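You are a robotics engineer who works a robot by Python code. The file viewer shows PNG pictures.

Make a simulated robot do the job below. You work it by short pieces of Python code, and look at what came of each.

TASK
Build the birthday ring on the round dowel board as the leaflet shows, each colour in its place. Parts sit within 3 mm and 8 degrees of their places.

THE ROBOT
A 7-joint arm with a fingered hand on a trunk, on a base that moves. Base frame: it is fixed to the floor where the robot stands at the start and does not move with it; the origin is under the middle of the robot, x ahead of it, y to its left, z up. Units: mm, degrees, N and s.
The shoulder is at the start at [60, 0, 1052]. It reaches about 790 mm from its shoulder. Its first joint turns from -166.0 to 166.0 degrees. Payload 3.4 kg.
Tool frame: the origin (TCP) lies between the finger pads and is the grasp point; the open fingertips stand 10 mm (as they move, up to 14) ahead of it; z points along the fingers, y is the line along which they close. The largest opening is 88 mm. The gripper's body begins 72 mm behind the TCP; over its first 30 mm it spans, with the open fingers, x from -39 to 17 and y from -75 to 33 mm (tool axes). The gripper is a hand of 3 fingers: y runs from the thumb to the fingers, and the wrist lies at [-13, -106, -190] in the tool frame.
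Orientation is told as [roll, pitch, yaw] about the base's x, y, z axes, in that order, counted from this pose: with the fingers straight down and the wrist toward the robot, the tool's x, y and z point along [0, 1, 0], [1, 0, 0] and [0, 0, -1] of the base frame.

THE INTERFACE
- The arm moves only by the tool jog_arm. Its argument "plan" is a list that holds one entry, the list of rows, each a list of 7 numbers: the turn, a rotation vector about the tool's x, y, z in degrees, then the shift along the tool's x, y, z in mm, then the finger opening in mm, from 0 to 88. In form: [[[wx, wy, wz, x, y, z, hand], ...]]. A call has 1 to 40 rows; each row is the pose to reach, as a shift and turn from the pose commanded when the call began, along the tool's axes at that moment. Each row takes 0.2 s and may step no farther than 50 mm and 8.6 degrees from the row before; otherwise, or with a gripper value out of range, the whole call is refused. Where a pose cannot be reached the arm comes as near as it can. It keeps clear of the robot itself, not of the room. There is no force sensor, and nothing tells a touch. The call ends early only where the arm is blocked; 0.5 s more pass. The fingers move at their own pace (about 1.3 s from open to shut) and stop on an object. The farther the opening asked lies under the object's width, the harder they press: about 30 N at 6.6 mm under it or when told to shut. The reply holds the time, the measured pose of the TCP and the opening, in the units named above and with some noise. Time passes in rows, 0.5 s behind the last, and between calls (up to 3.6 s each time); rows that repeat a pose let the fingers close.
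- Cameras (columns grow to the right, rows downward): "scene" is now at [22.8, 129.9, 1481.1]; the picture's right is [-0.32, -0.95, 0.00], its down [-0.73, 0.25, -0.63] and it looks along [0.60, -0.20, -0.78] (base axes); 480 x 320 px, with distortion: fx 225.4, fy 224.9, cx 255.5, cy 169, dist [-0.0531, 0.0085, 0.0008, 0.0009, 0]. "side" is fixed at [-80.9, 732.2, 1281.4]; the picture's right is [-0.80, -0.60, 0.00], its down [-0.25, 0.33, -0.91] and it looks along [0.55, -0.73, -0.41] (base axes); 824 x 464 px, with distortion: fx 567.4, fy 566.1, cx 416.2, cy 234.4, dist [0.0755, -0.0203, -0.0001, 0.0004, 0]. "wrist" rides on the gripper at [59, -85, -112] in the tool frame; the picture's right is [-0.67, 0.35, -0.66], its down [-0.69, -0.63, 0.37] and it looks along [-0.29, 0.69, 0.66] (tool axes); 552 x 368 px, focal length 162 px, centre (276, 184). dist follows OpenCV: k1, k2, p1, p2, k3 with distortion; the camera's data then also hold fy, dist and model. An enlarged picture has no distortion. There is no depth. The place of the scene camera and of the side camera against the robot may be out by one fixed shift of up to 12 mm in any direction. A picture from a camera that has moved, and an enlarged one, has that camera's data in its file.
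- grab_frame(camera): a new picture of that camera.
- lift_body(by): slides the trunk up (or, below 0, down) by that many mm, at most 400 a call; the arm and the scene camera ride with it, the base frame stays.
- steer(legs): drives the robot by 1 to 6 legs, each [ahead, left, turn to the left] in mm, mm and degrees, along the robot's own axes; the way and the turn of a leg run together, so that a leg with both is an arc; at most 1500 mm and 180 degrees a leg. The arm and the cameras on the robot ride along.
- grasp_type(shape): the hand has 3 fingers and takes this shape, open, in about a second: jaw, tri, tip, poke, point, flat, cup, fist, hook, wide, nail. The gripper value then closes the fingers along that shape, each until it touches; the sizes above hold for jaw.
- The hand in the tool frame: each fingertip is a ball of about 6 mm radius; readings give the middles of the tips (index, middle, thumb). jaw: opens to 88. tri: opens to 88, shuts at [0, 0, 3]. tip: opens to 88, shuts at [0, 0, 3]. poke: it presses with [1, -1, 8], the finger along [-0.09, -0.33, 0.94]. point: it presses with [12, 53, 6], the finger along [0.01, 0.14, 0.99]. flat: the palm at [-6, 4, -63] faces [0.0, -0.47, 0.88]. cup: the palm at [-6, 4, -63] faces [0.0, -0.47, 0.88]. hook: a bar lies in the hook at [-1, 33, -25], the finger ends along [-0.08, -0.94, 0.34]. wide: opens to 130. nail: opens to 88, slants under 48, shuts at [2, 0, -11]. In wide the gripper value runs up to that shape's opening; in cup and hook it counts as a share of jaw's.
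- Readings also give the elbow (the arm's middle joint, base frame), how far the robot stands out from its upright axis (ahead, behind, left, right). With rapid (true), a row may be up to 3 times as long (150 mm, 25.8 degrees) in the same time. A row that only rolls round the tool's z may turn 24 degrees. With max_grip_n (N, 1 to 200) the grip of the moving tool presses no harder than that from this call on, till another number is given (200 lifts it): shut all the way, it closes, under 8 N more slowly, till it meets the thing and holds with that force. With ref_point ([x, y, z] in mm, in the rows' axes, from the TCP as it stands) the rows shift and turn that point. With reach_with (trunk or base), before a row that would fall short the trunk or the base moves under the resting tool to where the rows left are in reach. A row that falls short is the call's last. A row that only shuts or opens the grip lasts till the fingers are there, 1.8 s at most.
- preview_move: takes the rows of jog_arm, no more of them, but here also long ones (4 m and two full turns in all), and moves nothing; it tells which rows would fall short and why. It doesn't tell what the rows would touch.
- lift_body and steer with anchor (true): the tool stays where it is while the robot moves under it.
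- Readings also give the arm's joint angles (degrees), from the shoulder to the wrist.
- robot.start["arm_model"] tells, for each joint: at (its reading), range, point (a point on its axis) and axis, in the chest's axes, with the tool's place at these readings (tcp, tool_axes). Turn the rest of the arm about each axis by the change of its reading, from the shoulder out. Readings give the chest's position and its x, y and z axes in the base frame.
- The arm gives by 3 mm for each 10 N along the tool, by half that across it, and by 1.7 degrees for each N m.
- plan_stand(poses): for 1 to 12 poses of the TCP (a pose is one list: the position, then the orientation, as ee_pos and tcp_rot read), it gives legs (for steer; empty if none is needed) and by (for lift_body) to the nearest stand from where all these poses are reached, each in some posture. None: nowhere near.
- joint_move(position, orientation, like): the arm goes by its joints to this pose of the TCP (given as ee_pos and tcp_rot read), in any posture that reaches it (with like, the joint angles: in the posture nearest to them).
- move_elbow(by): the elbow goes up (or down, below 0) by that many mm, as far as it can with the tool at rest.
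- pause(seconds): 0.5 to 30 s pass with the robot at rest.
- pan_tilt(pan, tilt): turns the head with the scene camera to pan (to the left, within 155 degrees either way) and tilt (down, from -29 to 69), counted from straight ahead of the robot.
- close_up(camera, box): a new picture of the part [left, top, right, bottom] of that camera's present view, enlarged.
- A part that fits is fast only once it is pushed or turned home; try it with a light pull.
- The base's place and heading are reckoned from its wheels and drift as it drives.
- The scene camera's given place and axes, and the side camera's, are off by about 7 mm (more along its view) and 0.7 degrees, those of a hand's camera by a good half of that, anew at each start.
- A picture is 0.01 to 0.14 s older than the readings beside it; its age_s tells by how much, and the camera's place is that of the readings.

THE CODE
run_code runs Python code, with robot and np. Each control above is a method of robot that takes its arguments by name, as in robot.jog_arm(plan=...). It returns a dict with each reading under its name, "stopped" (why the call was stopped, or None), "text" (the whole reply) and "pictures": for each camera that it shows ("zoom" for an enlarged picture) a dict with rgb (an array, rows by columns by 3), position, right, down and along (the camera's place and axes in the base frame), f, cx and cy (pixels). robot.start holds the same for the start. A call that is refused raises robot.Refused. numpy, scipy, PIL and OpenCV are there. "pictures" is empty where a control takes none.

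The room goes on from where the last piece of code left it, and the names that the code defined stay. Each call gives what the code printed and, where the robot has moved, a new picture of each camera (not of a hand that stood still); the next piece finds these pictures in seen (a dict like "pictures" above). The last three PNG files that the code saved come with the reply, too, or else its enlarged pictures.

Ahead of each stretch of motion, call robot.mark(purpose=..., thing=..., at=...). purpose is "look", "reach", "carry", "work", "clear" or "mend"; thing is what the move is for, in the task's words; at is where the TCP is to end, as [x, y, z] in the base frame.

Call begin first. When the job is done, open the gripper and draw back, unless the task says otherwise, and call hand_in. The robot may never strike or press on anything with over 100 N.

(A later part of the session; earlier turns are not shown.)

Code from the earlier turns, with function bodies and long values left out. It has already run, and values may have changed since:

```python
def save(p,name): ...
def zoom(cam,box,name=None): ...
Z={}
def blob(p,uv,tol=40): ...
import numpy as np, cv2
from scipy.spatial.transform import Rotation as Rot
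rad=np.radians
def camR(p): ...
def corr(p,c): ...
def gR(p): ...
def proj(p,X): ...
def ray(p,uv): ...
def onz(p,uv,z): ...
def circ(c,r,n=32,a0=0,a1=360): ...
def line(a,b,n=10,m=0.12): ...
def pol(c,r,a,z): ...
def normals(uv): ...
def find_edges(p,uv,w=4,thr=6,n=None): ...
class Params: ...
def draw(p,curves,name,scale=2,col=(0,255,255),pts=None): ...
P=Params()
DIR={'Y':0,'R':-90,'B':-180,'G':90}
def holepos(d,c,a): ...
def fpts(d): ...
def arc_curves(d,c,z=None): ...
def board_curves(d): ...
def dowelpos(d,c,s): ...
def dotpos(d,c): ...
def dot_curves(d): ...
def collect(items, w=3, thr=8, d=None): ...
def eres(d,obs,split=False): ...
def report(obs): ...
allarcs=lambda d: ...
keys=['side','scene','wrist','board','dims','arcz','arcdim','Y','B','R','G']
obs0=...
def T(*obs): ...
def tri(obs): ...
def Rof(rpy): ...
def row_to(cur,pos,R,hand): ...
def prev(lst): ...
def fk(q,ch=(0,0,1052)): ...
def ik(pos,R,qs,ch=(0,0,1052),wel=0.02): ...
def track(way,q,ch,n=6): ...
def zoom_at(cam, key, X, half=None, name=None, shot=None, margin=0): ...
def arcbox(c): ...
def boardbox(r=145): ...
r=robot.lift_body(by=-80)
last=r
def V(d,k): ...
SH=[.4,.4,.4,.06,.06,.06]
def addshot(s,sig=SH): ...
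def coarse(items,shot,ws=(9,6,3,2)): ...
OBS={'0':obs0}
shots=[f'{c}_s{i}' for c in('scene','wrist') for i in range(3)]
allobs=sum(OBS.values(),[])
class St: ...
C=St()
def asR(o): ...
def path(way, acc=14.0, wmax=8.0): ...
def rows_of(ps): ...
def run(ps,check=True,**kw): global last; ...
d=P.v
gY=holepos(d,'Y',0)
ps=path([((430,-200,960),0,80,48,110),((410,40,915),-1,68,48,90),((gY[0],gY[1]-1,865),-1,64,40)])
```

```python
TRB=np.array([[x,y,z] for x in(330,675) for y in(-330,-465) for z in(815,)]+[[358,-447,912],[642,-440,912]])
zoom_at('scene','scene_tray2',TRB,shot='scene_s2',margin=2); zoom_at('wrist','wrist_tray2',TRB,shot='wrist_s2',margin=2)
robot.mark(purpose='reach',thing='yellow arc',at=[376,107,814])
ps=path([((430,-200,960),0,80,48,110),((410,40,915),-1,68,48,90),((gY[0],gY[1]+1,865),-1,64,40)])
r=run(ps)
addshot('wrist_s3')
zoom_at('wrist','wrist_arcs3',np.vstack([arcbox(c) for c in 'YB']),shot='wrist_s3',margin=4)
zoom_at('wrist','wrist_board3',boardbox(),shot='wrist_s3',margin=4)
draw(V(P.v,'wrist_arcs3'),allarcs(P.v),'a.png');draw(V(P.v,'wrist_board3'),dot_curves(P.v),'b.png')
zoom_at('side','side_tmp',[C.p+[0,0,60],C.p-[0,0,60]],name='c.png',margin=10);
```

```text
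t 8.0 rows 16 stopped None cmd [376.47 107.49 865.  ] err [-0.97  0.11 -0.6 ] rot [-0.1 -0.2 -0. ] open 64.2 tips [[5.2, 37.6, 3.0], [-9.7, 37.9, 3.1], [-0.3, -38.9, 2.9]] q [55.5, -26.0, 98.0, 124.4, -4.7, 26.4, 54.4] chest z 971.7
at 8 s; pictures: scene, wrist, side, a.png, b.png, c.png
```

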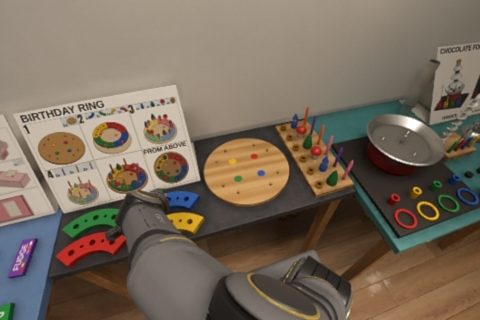

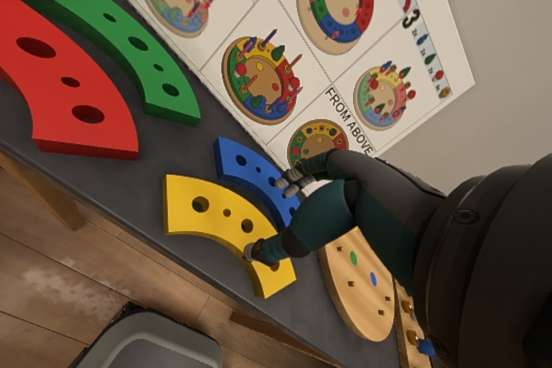

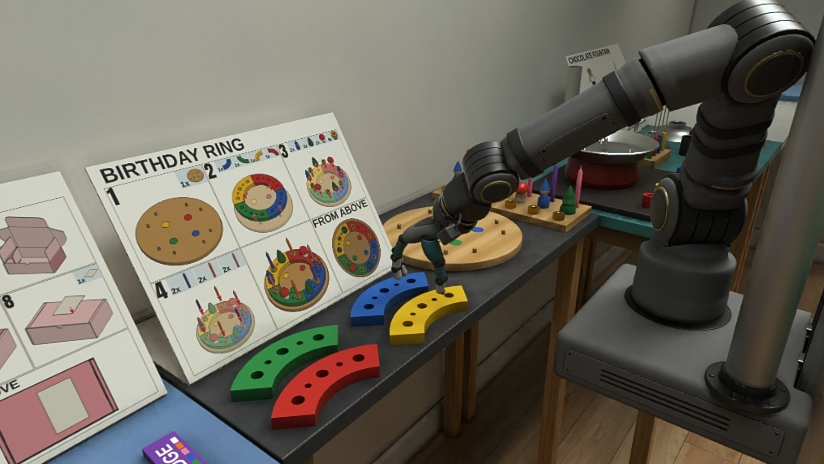

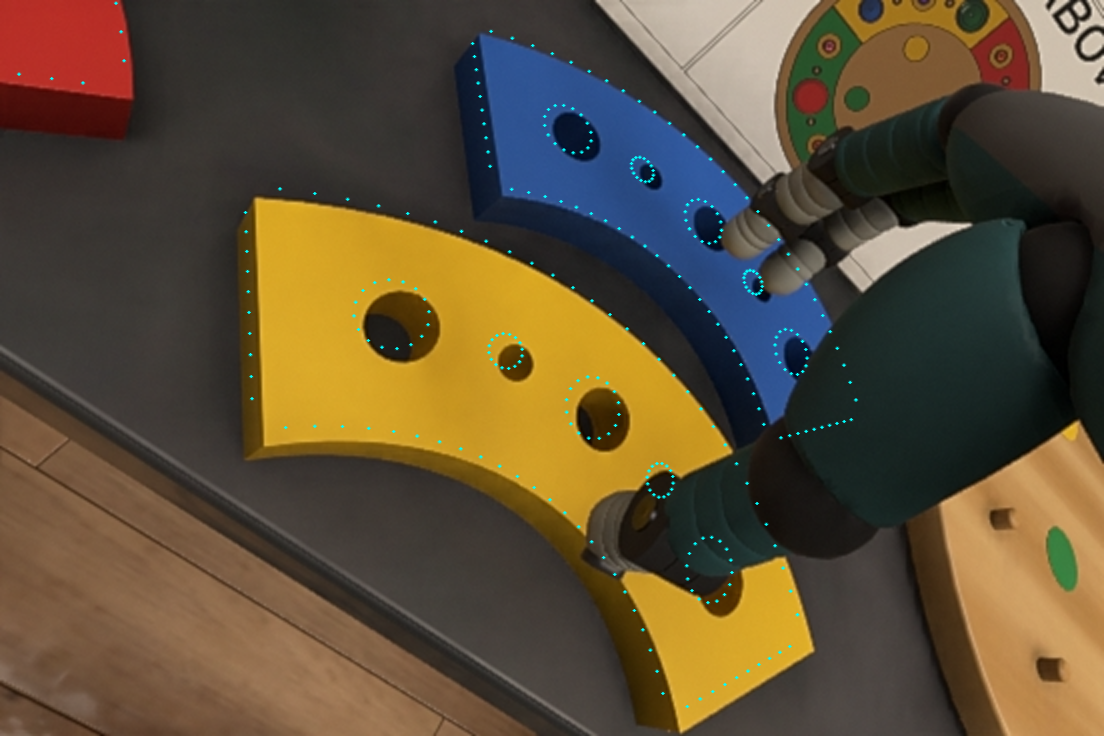

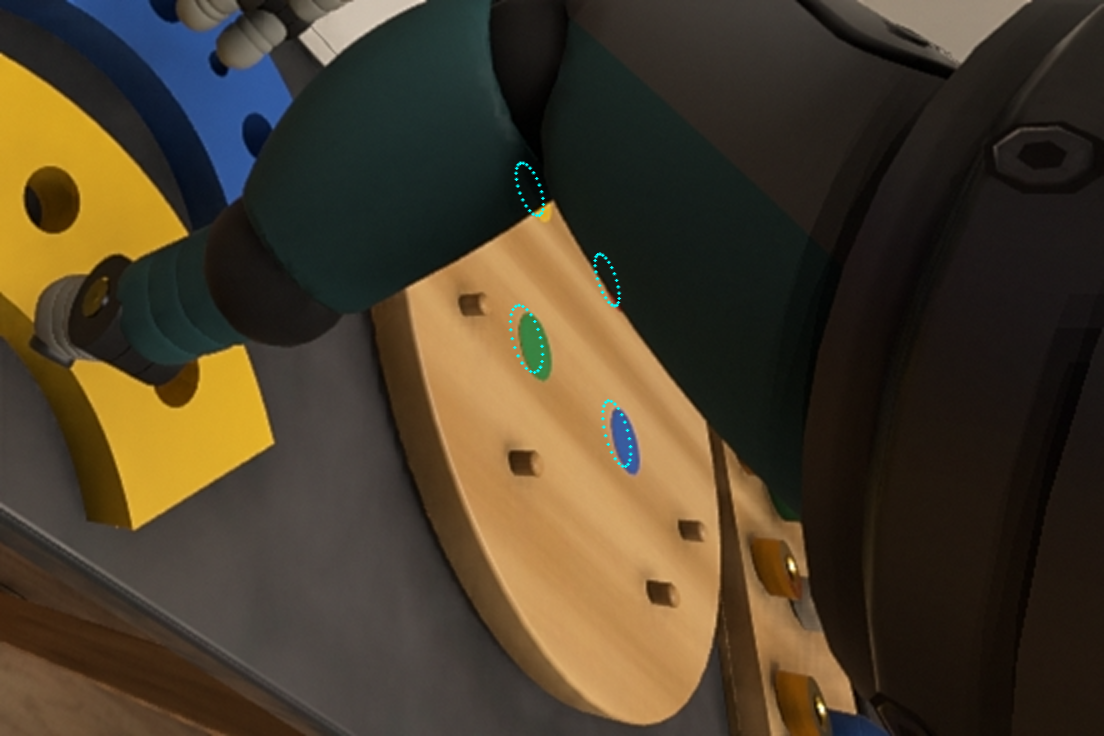

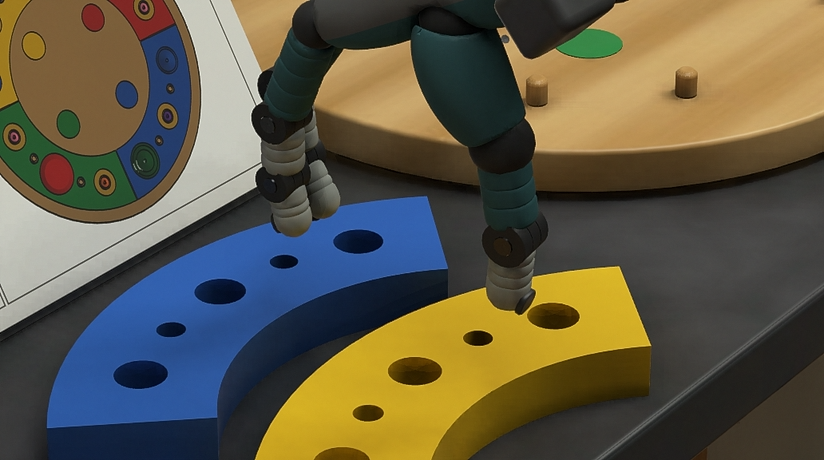

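```python
from matplotlib.path import Path as MP
```

```text
Traceback (most recent call last):
  File "code21", line 2, in <module>
    from matplotlib.path import Path as MP
ModuleNotFoundError: No module named 'matplotlib'
at 8 s; pictures: none, as the robot has not moved
```

```python
HANDPOLY=np.array([(272,178),(300,160),(335,143),(375,155),(445,192),(470,172),(552,148),(552,368),(430,368),(408,290),(380,258),(356,228),(312,258),(272,274),(238,266),(238,240),(275,228),(292,205),(278,200)],np.float32)
def nohand(k,poly=None):
    z=Z[k]; poly=HANDPOLY if poly is None else np.array(poly,np.float32)
    def f(e):
        u=(e-[z['cx'],z['cy']])/z['f']*161.6+[276,184]
        return np.array([cv2.pointPolygonTest(poly,(float(a),float(b)),False)<0 for a,b in u])
    return f
def ptfit(key,pairs,shot):
    pr=P.prior[shot]; P.prior[shot]=(pr[0],np.array([3,3,3,.5,.5,.5]))
    P.solve([shot],lambda d:np.concatenate([proj(V(d,key),f(d))-uv for f,uv in pairs]),loss='linear'); P.prior[shot]=pr
ptfit('wrist_arcs3',[(lambda d:holepos(d,'Y',30),(200.5,163)),(lambda d:holepos(d,'Y',0),(301,209.5)),(lambda d:holepos(d,'B',30),(288,68))],'wrist_s3')
zoom_at('wrist','wrist_arcs3b',np.vstack([arcbox(c) for c in 'RG']),shot='wrist_s3',half=0.4)
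Z['wrist_arcs3b']=zoom('wrist',[0,0,240,160]); Z['wrist_arcs3b']['shot']='wrist_s3'
its=[('wrist_arcs3',allarcs,0.6,nohand('wrist_arcs3')),('wrist_arcs3b',allarcs,0.6),('wrist_board3',dot_curves,0.6,nohand('wrist_board3'))]
OBS['w3']=coarse(its,'wrist_s3',ws=(5,3,2)); report(OBS['w3'])
shots.append('wrist_s3'); allobs=sum(OBS.values(),[])
P.solve(keys+['odo']+shots,lambda d:eres(d,allobs),loss='cauchy',nfev=15)
for k in P.sd: print(k,P.v[k],P.sd[k])
def tipsw(r=None): 
    r=last if r is None else r
    return np.array(r['ee_pos'])+np.array(r['fingertips'])@Rof(r['tcp_rot']).T
def ballcurve(p,X,r=6,n=24):
    v=X-p['position']; v/=np.linalg.norm(v); a=np.cross(v,[0,0,1.]); a/=np.linalg.norm(a); b=np.cross(v,a); t=np.linspace(0,2*np.pi,n,endpoint=False)
    return X+r*(np.cos(t)[:,None]*a+np.sin(t)[:,None]*b)
tp=tipsw()
zoom_at('side','side_tips3',tp,margin=8,half=0.1); zoom_at('wrist','wrist_tips3',tp,margin=12,shot='wrist_s3')
for k,n in(('side_tips3','a.png'),('wrist_tips3','b.png')):
    p=V(P.v,k); draw(p,[ballcurve(p,x) for x in tp],n)
```

```text
wrist_arcs3 204 med|r| px 0.10 inl 1.00
wrist_arcs3b 216 med|r| px 0.15 inl 0.98
wrist_board3 62 med|r| px 0.09 inl 0.97
side [ 9.55 -9.62 12.52  0.03 -0.42 -0.09] [2.63 2.45 3.13 0.02 0.07 0.03]
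scene [10.23 -3.11  3.02  0.11  0.11 -0.08] [2.37 2.38 3.14 0.06 0.06 0.06]
wrist [-1.96 -1.71 -0.21 -0.8   0.47 -0.3 ] [2.29 2.29 3.11 0.06 0.04 0.05]
board [ 497.88 -157.18  822.3    44.04] [2.72 2.39 2.7  0.07]
dims [ 54.86 104.83  12.83 125.  ] [ 0.06  0.12  0.02 10.  ]
arcz [820.54] [2.7]
arcdim [ 79.74 129.88   7.98   4.37  44.76] [0.1  0.15 0.02 0.02 0.02]
Y [269.63 106.17  -0.95] [2.71 2.4  0.07]
B [347.44 104.96  -0.96] [2.71 2.4  0.08]
R [273.07 315.79  -0.94] [2.74 2.43 0.07]
G [350.92 314.55  -0.95] [2.73 2.43 0.08]
odo [-0.91 -1.16  0.16] [0.44 0.48 0.05]
scene_s0 [-0.05  0.04 -0.14 -0.    0.    0.  ] [0.36 0.36 0.32 0.04 0.04 0.05]
scene_s1 [ 0.02 -0.06  0.06  0.   -0.    0.  ] [0.33 0.35 0.28 0.04 0.04 0.04]
scene_s2 [ 0.06  0.01  0.08  0.   -0.   -0.01] [0.33 0.35 0.28 0.04 0.04 0.04]
wrist_s0 [ 0.08  0.03  0.11  0.01  0.04 -0.02] [0.34 0.36 0.33 0.05 0.04 0.04]
wrist_s1 [-0.08  0.01 -0.2  -0.02 -0.02  0.05] [0.33 0.34 0.34 0.04 0.04 0.04]
wrist_s2 [ 0.08 -0.13 -0.08  0.01  0.02 -0.  ] [0.34 0.33 0.36 0.04 0.05 0.05]
wrist_s3 [-0.13  0.05  0.16 -0.03 -0.02 -0.04] [0.38 0.36 0.35 0.04 0.04 0.04]
at 8 s; pictures: a.png, b.png
```

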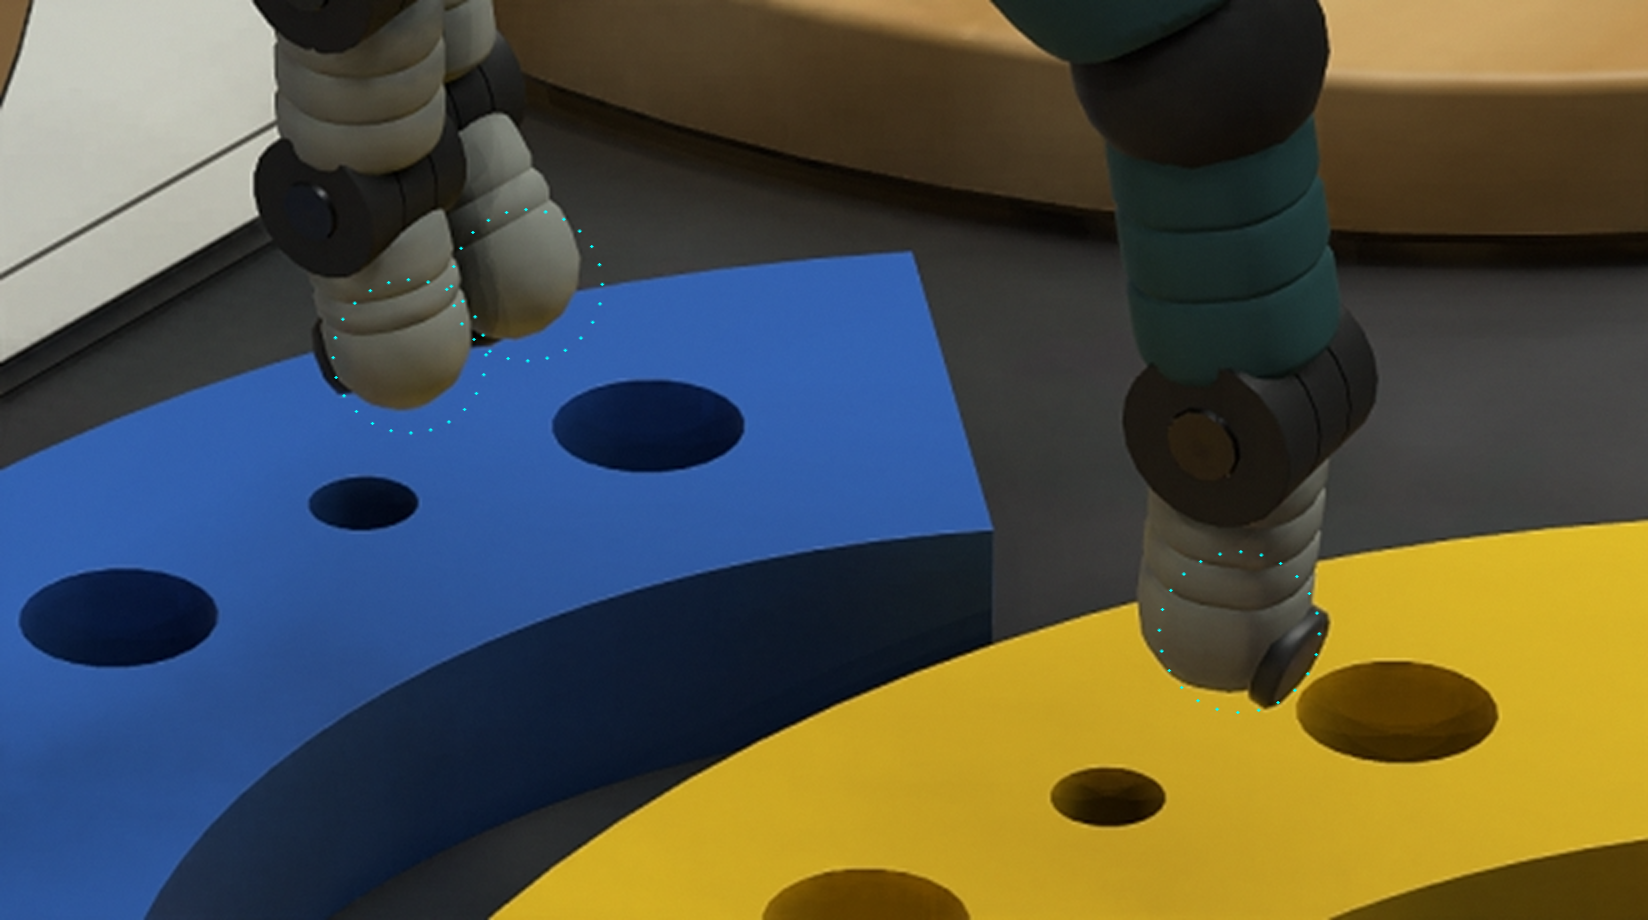

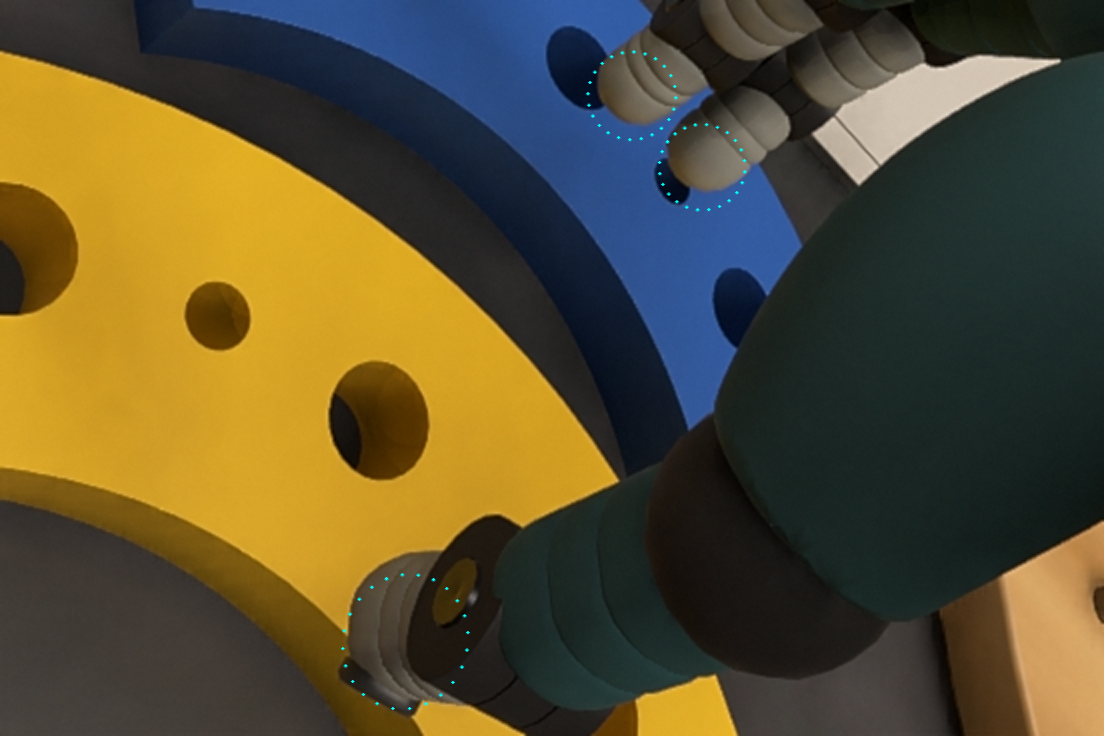

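```python
P.prior['dims']=(np.array([55,105,13,145.]),np.array([.1,.03,.5,1])); 
P.add('hand3',np.zeros(3),[.5,.5,.5])
tp3=tipsw()
TIPOBS=[('side_tips3',[(402,341),(513,270),(1226,604)],3.0),('wrist_tips3',[(637,85),(707,151),(418,622)],2.0)]
def ftips(d):
    return np.concatenate([((proj(V(d,k),tp3+d['hand3'])-((np.array(uv)+.5)/2-.5))/s).ravel() for k,uv,s in TIPOBS])
gkeys=lambda:keys+['odo','hand3']+shots
def fall(d): return np.concatenate([eres(d,allobs),ftips(d)])
P.solve(gkeys(),fall,loss='cauchy',nfev=15)
for k in keys+['hand3']: print(k,P.v[k],P.sd[k])
print(ftips(P.v))
d=P.v; gY=holepos(d,'Y',0); print(gY)
p=V(d,'side_red'); X=onz(p,(163,352),d['arcz'][0])
for zz in(17,18,19): print(zz,proj(p,X-[0,0,zz]))
p=V(d,'side_dow')
for s in(-1,1):
    X=dowelpos(d,'G',s); print(proj(p,[X,X+[0,0,10],X+[0,0,12],X+4*p['right']]))
```

```text
side [10.64 -8.52 11.23  0.03 -0.42 -0.09] [1.12 0.71 1.07 0.02 0.07 0.03]
scene [11.22 -1.79  2.4   0.11  0.1  -0.08] [0.84 0.84 1.04 0.06 0.06 0.06]
wrist [-2.68 -0.2  -0.53 -0.8   0.48 -0.29] [0.65 0.66 1.02 0.06 0.04 0.05]
board [ 496.83 -157.74  821.14   44.04] [0.78 0.75 0.77 0.07]
dims [ 54.94 104.99  12.85 145.  ] [0.04 0.03 0.02 1.  ]
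arcz [819.35] [0.76]
arcdim [ 79.87 130.08   7.99   4.37  44.76] [0.03 0.05 0.02 0.02 0.02]
Y [268.27 105.93  -0.95] [0.71 0.73 0.07]
B [346.19 104.73  -0.96] [0.71 0.72 0.08]
R [271.71 315.86  -0.94] [0.75 0.74 0.07]
G [349.68 314.63  -0.95] [0.76 0.73 0.08]
hand3 [0.05 0.03 0.04] [0.49 0.49 0.49]
[-1.13 -0.23 -0.1  -0.19 -0.51  1.71  0.42  0.09  0.41  1.48 -0.47  0.75]
[373.25 104.2  819.35]
17 [174.39 436.25]
18 [175.06 441.15]
19 [175.72 446.04]
[[323.69 357.72]
 [325.01 297.18]
 [325.28 285.02]
 [350.56 357.72]]
[[682.23 338.24]
 [684.94 277.96]
 [685.49 265.85]
 [708.95 338.24]]
at 8 s; pictures: none, as the robot has not moved
```

```python
def bias(n=1): return np.mean([l[1] for l in C.log[-n:]],0)
robot.mark(purpose='reach',thing='yellow arc',at=[373.5,105,814.5])
tgt=np.array([gY[0]+0.5,gY[1]+1,815.])
ps=path([(tgt+[0,0,25],-1,64,25,15),(tgt,-1,64,14)])
ps.append((ps[-1][0],ps[-1][1],40.))
r=run(ps,max_grip_n=30)
def wshot(n):
    s=f'wrist_s{n}'; addshot(s); return s
s=wshot(4)
zoom_at('wrist','wrist_arcs4',np.vstack([arcbox(c) for c in 'Y']),shot=s,margin=6)
draw(V(P.v,'wrist_arcs4'),allarcs(P.v),'a.png')
zoom_at('side','side_tmp',arcbox('Y'),margin=10); draw(V(P.v,'side_tmp'),allarcs(P.v),'b.png');
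```

```text
t 10.6 rows 5 stopped None cmd [373.75 105.2  815.  ] err [ 0.25 -1.6  -0.3 ] rot [-0.1 -0.1 -0. ] open 38.9 tips [[5.0, 27.5, 2.4], [-8.9, 28.3, 2.7], [0.0, -29.5, 3.1]] q [65.5, -30.5, 109.9, 127.7, -3.3, 17.5, 57.5] chest z 972.2
at 11 s; pictures: scene, wrist, side, a.png, b.png
```

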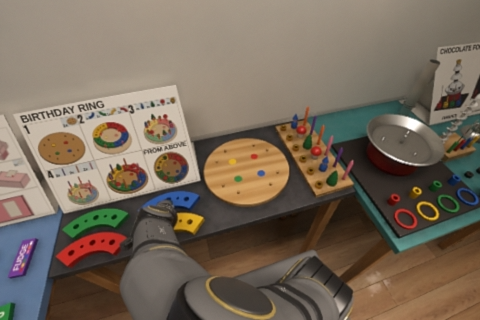

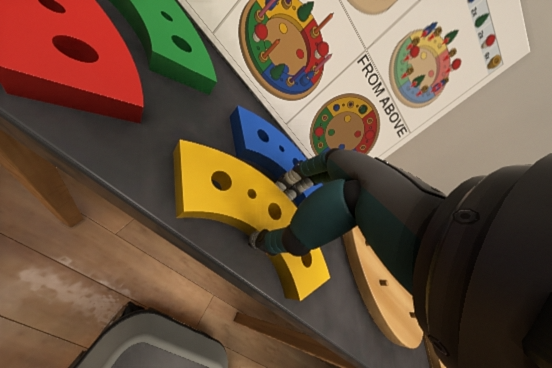

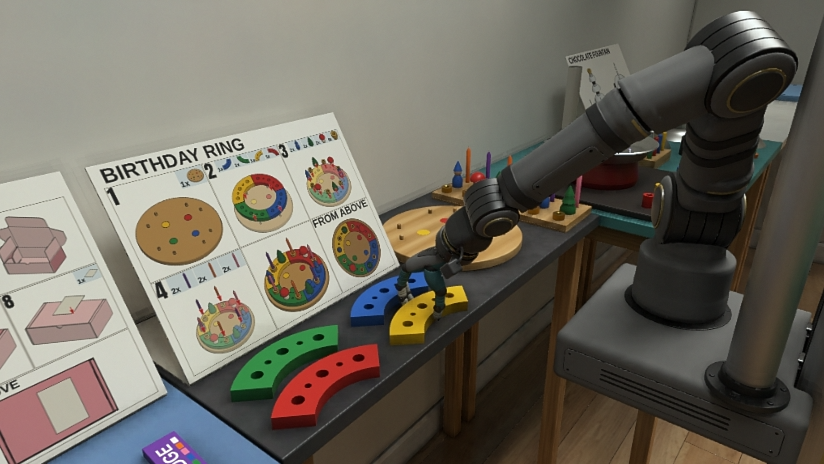

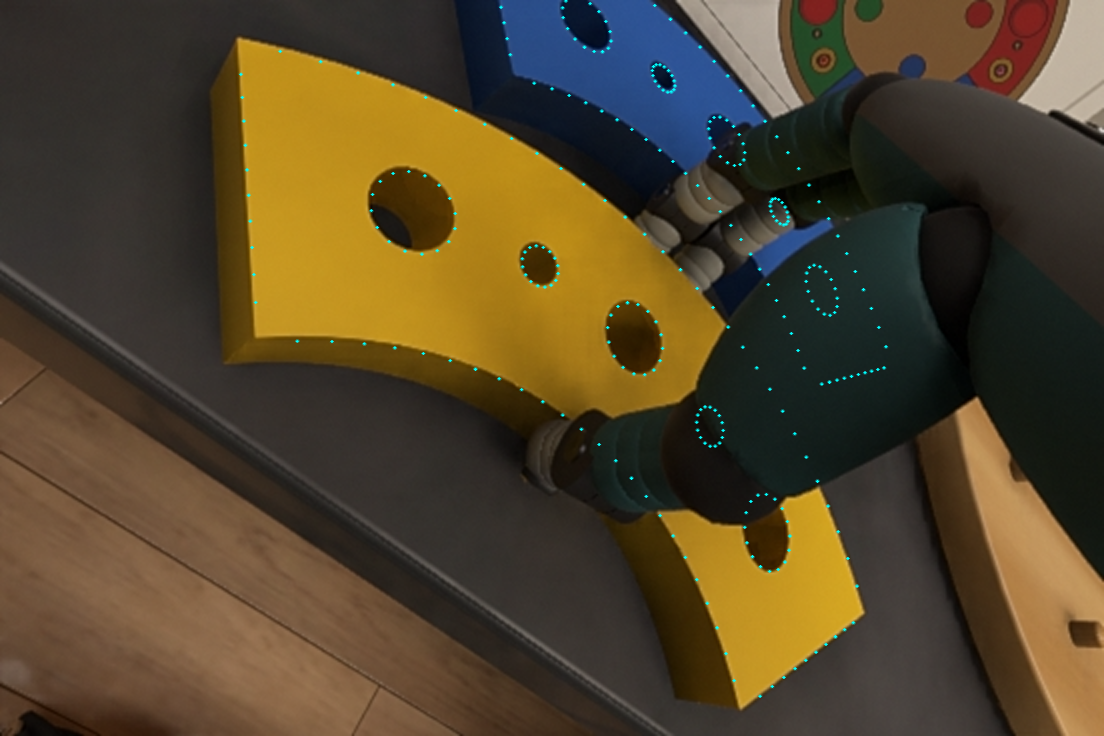

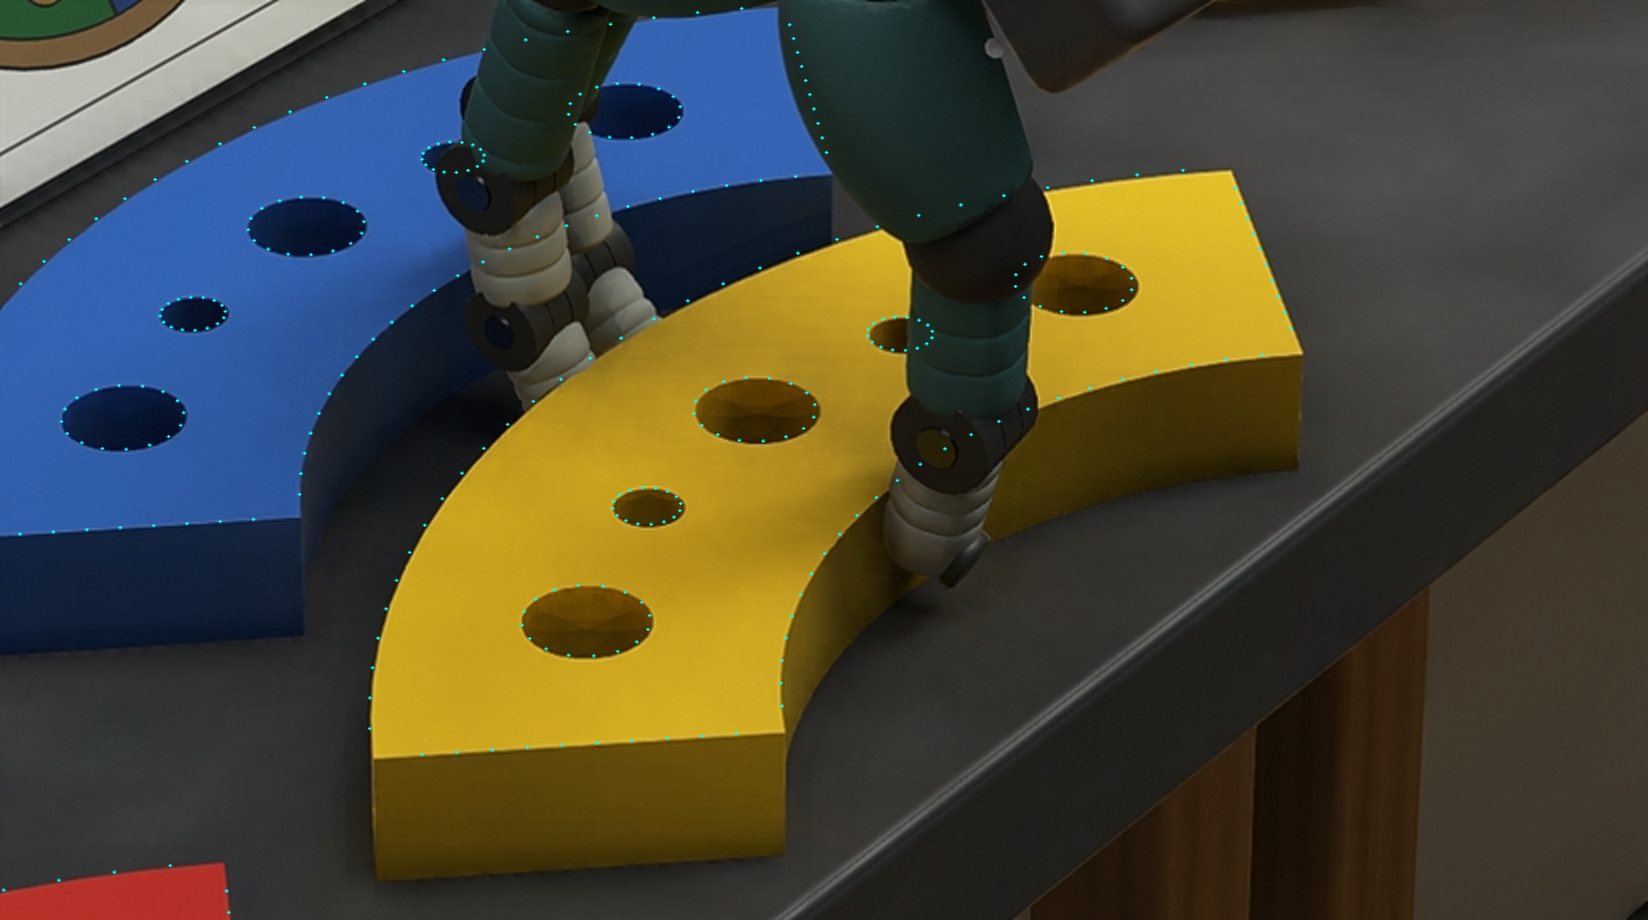

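```python
def Rz(a): return Rot.from_euler('z',a,degrees=True).as_matrix()
def arc_goal(c,yaw,dz):
    # commanded pose that puts arc c, gripped at the present commanded pose, dz above its seat
    d=P.v; b=d['board']; rot=(b[3]+DIR[c]-d[c][2]+180)%360-180
    rel=C.p-np.array([d[c][0],d[c][1],d['arcz'][0]])
    return np.array([b[0],b[1],b[2]+18+dz])+Rz(rot)@rel, Rz(rot)@C.R
gp,gR_=arc_goal('Y',None,16); print(gp)
robot.mark(purpose='carry',thing='yellow arc',at=[float(x) for x in gp-[0,0,16]])
ps=path([(C.p+[0,0,50],C.R,40,30,22),((445,-45,870),22,40,45,70),(gp+[0,0,16],gR_,40,45,14),(gp,gR_,40,12)])
r=run(ps)
s=wshot(5)
zoom_at('wrist','wrist_h5',np.vstack([circ(P.v['board']+[0,0,18,0],135,12,-10,100),circ(P.v['board'],40,12)]),shot=s,margin=6)
zoom_at('side','side_h5',boardbox(),margin=6)
draw(V(P.v,'wrist_h5'),dot_curves(P.v),'a.png');draw(V(P.v,'side_h5'),dot_curves(P.v),'b.png');
```

```text
[571.95 -83.69 850.79]
t 14.1 rows 12 stopped None cmd [571.95 -83.69 850.79] err [-0.05 -0.61  0.41] rot [-0.43 -0.13 -0.18] open 43.2 tips [[5.7, 27.0, 2.3], [-9.5, 26.6, 4.3], [-0.5, -30.2, 3.0]] q [27.6, 33.0, 32.6, 94.2, 16.8, 31.6, -59.4] chest z 972.3
at 14 s; pictures: scene, wrist, side, a.png, b.png
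```

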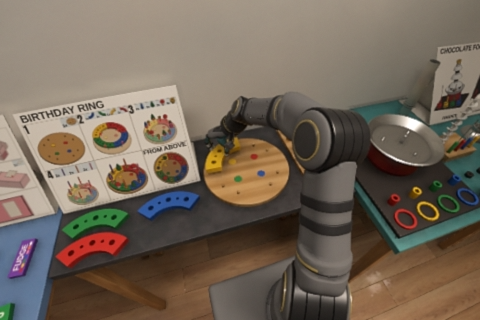

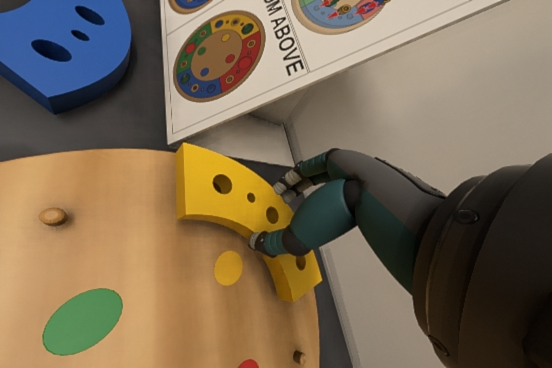

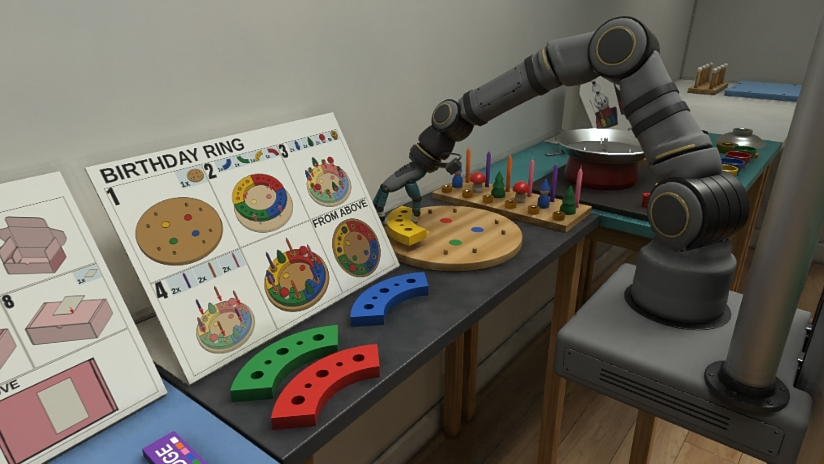

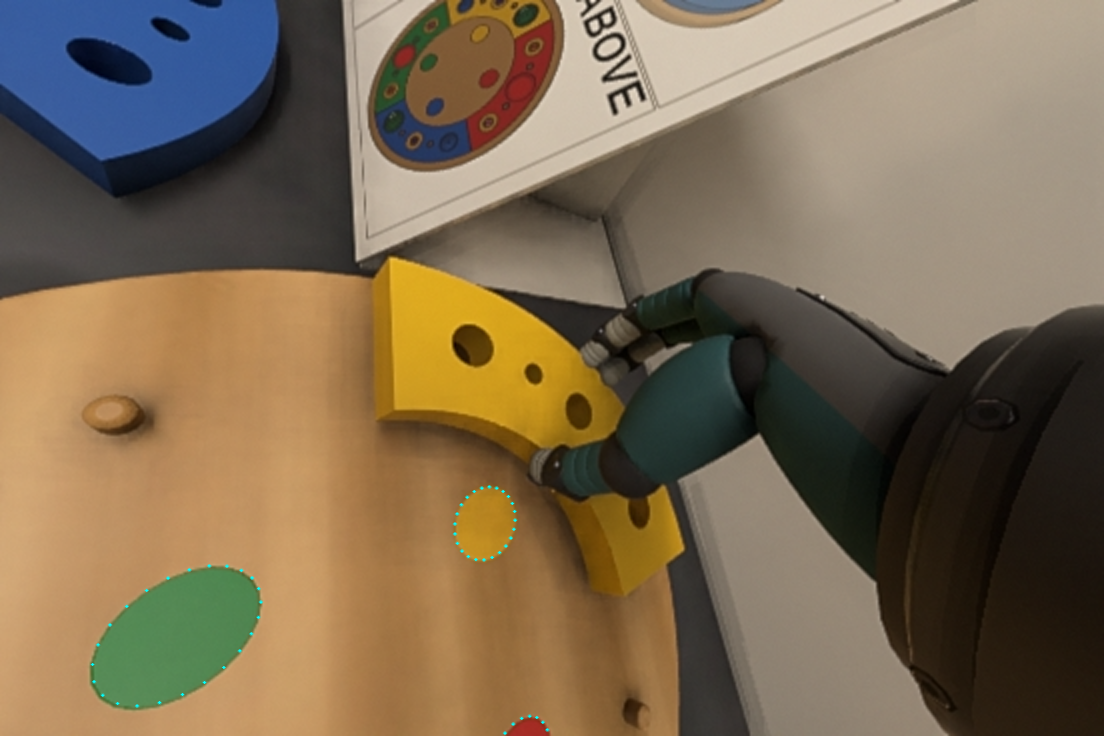

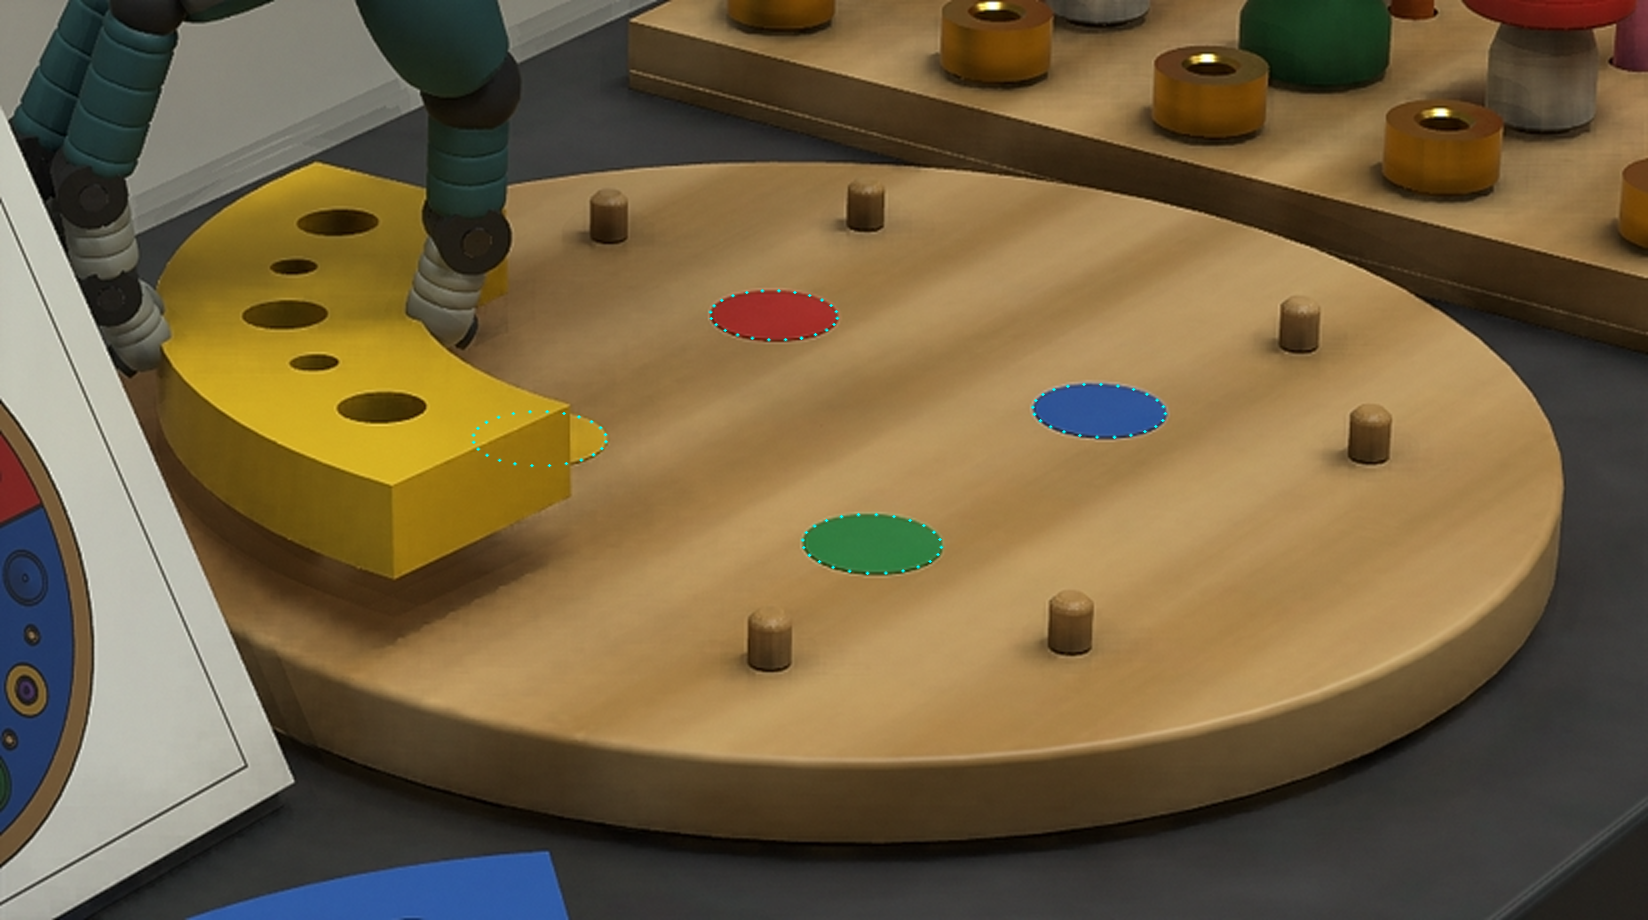

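```python
P.add('held',[0,0,0,0,0,0],[10,10,10,5,5,5])
P.add('Z0',[0,0,0])
def arc_local(d):
    dd=dict(d); dd['arcz']=[0.]; return arc_curves(dd,'Z0')
HB=St()
def held_T(d):
    h=d['held']; R=Rot.from_rotvec(rad(h[3:])).as_matrix()@HB.R
    return HB.p+h[:3],R      # pose of the arc's middle hole on its top face
def held_curves(d):
    p,R=held_T(d); return [(c-[105,0,0])@R.T+p for c in arc_local(d)]
def seat(c,dz=0):
    b=P.v['board']; return pol(b,105,b[3]+DIR[c],b[2]+18+dz),Rz(b[3]+DIR[c])
def heldpt(d,a): p,R=held_T(d); return (pol([0,0],105,a,0)-[105,0,0])@R.T+p
HB.p,HB.R=seat('Y',16)
kw,ksd='wrist_h5','side_h5'
pairs=[(kw,30,(236.5,172)),(kw,0,(289,205.5)),(ksd,30,(190.5,203.5)),(ksd,0,(142.5,157)),(ksd,-30,(168.5,110.5))]
P.solve(['held'],lambda d:np.concatenate([proj(V(d,k),heldpt(d,a))-uv for k,a,uv in pairs]),loss='linear'); print(P.v['held'])
zoom_at('wrist','wrist_h5b',np.vstack(held_curves(P.v)),shot='wrist_s5',margin=4)
its=[(kw,dot_curves,.6,nohand(kw)),(kw,lambda d:arc_curves(d,'B'),.6),('wrist_h5b',held_curves,.6,nohand('wrist_h5b')),(ksd,held_curves,.6),('wrist_h5b',dot_curves,.6,nohand('wrist_h5b'))]
for w in(4,3,2):
    o=collect(its,w); P.solve(['held','wrist_s5'],lambda d:eres(d,o),loss='cauchy',nfev=10)
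report(o); print(P.v['held'],P.sd['held'],P.v['wrist_s5'])
draw(V(P.v,'wrist_h5b'),held_curves(P.v)+dot_curves(P.v),'a.png')
zoom_at('side','side_tmp',np.vstack(held_curves(P.v)),margin=8,half=.1); draw(V(P.v,'side_tmp'),held_curves(P.v)+[ballcurve(V(P.v,'side_tmp'),x) for x in tipsw()],'b.png');
```

```text
[-0.69 -1.12 -5.47  1.63  2.74 -1.27]
wrist_h5 49 med|r| px 0.23 inl 1.00
wrist_h5 53 med|r| px 0.13 inl 1.00
wrist_h5b 108 med|r| px 0.23 inl 0.98
side_h5 140 med|r| px 0.14 inl 0.95
wrist_h5b 20 med|r| px 0.16 inl 1.00
[-0.56 -1.15 -5.51  1.83  2.69 -1.28] [0.06 0.06 0.04 0.06 0.07 0.04] [-0.42  0.26  0.5   0.05  0.    0.16]
at 14 s; pictures: a.png, b.png
```

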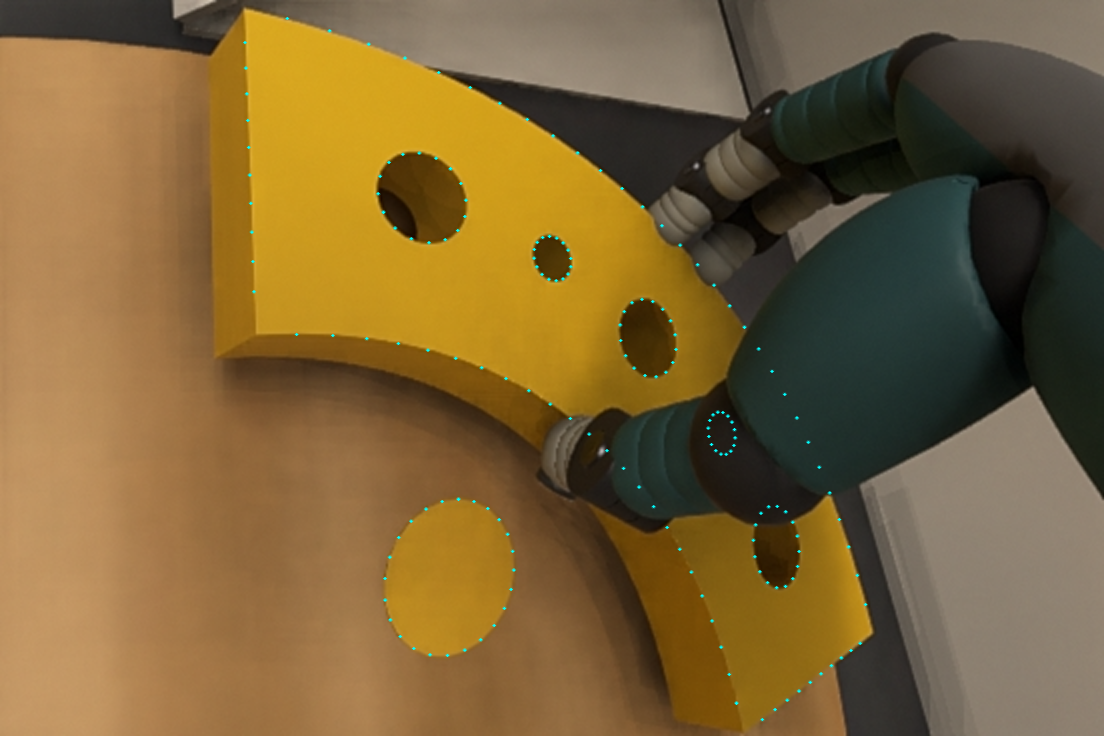

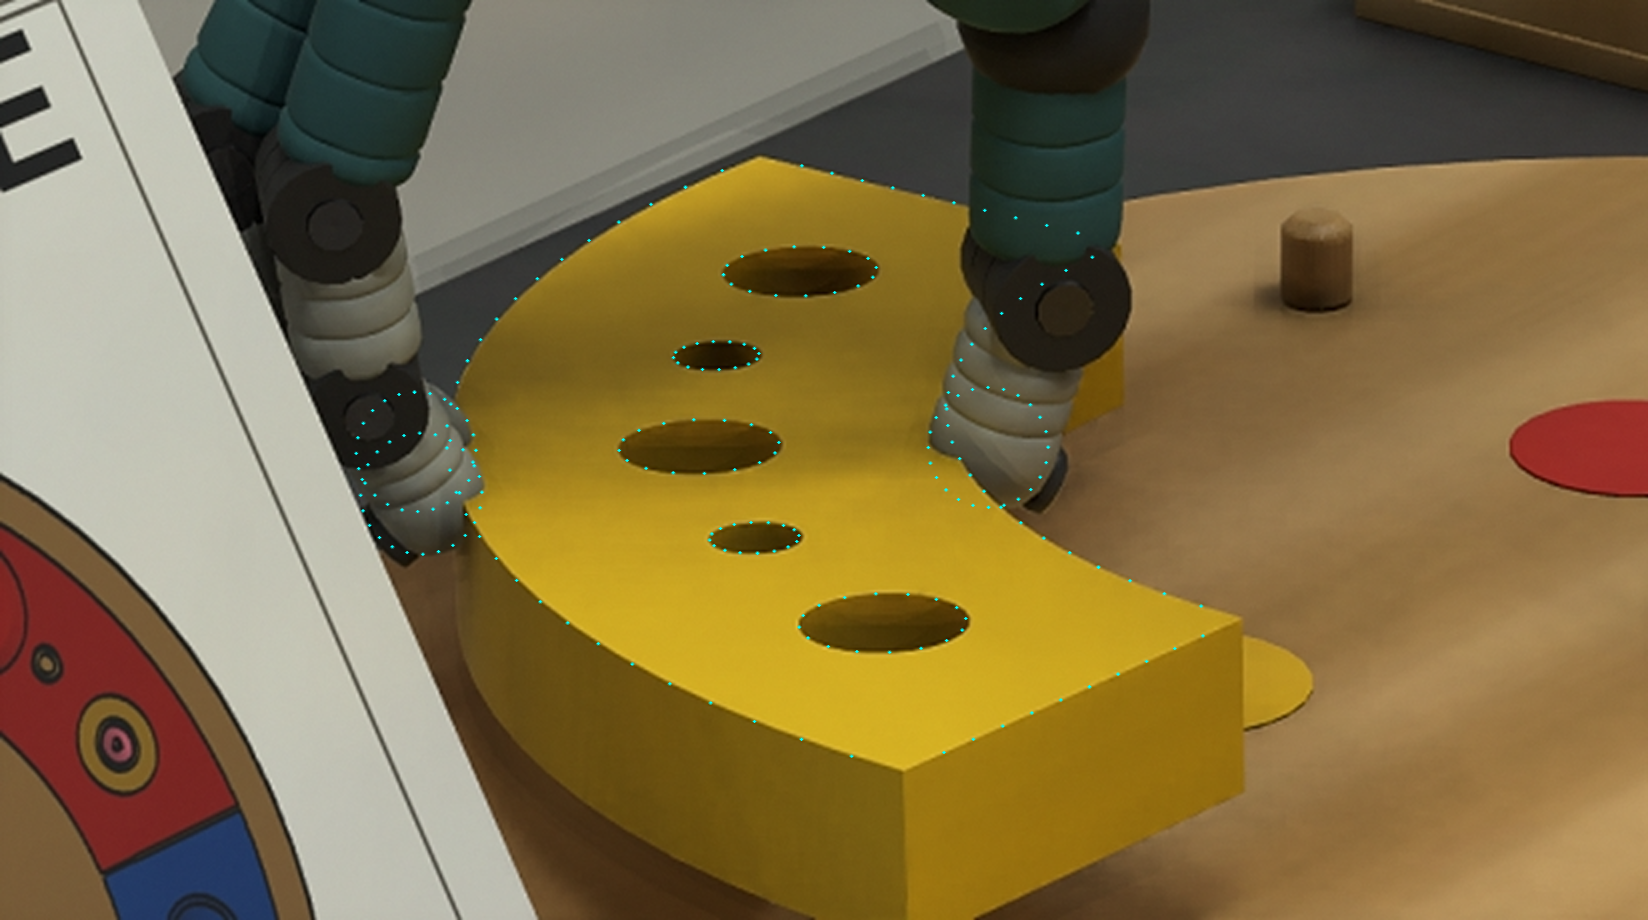

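```python
def cmd_for(goal,cur=None):
    p,R=held_T(P.v) if cur is None else cur
    dR=goal[1]@R.T
    return goal[0]+dR@(C.p-p),dR@C.R
a=cmd_for(seat('Y',10.3)); b=cmd_for(seat('Y',-1.0))
print(a[0],b[0])
robot.mark(purpose='carry',thing='yellow arc',at=[float(x) for x in b[0]])
ps=[(a[0],a[1],40.)]+[(a[0]+(b[0]-a[0])*t,b[1],40.) for t in(.12,.35,.7,1)]
r=run(ps)
def measure_arc(c,n,dz,ws=(8,5,3,2),extra=(),img=True):
    s=wshot(n); HB.p,HB.R=seat(c,dz); P.v['held']=np.zeros(6)
    kw,kb,ksd=f'wrist_h{n}',f'wrist_h{n}b',f'side_h{n}'
    Z[kw]=zoom('wrist',[20,120,390,367]); Z[kw]['shot']=s
    zoom_at('wrist',kb,np.vstack(held_curves(P.v)),shot=s,margin=8); zoom_at('side',ksd,np.vstack(held_curves(P.v)),margin=10)
    its=[(kw,dot_curves,.6,nohand(kw))]+[(kw,f,.6,nohand(kw)) for f in extra]
    for w in(6,3,2):
        o=collect(its,w); P.solve([s],lambda d:eres(d,o),loss='cauchy',nfev=6)
    its+=[(kb,held_curves,.6,nohand(kb)),(ksd,held_curves,.6),(kb,dot_curves,.6,nohand(kb))]
    for w in ws:
        o=collect(its,w); P.solve(['held',s],lambda d:eres(d,o),loss='cauchy',fs=max(1,w/2),nfev=8)
    report(o); h=P.v['held']; print('held',h,'local',HB.R.T@h[:3],HB.R.T@h[3:],'shot',P.v[s])
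    if img: draw(V(P.v,kb),held_curves(P.v)+dot_curves(P.v),'a.png'); draw(V(P.v,ksd),held_curves(P.v),'b.png')
    return o
o=measure_arc('Y',6,0)
```

```text
[572.41 -82.5  850.54] [572.41 -82.5  839.24]
t 15.4 rows 5 stopped None cmd [572.41 -82.5  839.24] err [-0.11 -0.4   1.66] rot [ 0.04  0.09 -0.08] open 43.2 tips [[5.7, 27.0, 2.3], [-9.5, 26.6, 4.3], [-0.5, -30.2, 3.0]] q [28.4, 33.4, 33.8, 96.7, 16.7, 27.2, -62.6] chest z 972.3
wrist_h6 39 med|r| px 0.21 inl 0.92
wrist_h6b 108 med|r| px 0.23 inl 0.98
side_h6 141 med|r| px 0.23 inl 0.98
wrist_h6b 18 med|r| px 0.27 inl 1.00
held [-0.21 -0.13 -0.2   0.09 -0.   -0.03] local [-0.25  0.05 -0.2 ] [ 0.06 -0.07 -0.03] shot [-0.77  0.34  1.54  0.05  0.04 -0.  ]
at 15 s; pictures: scene, wrist, side, a.png, b.png
```

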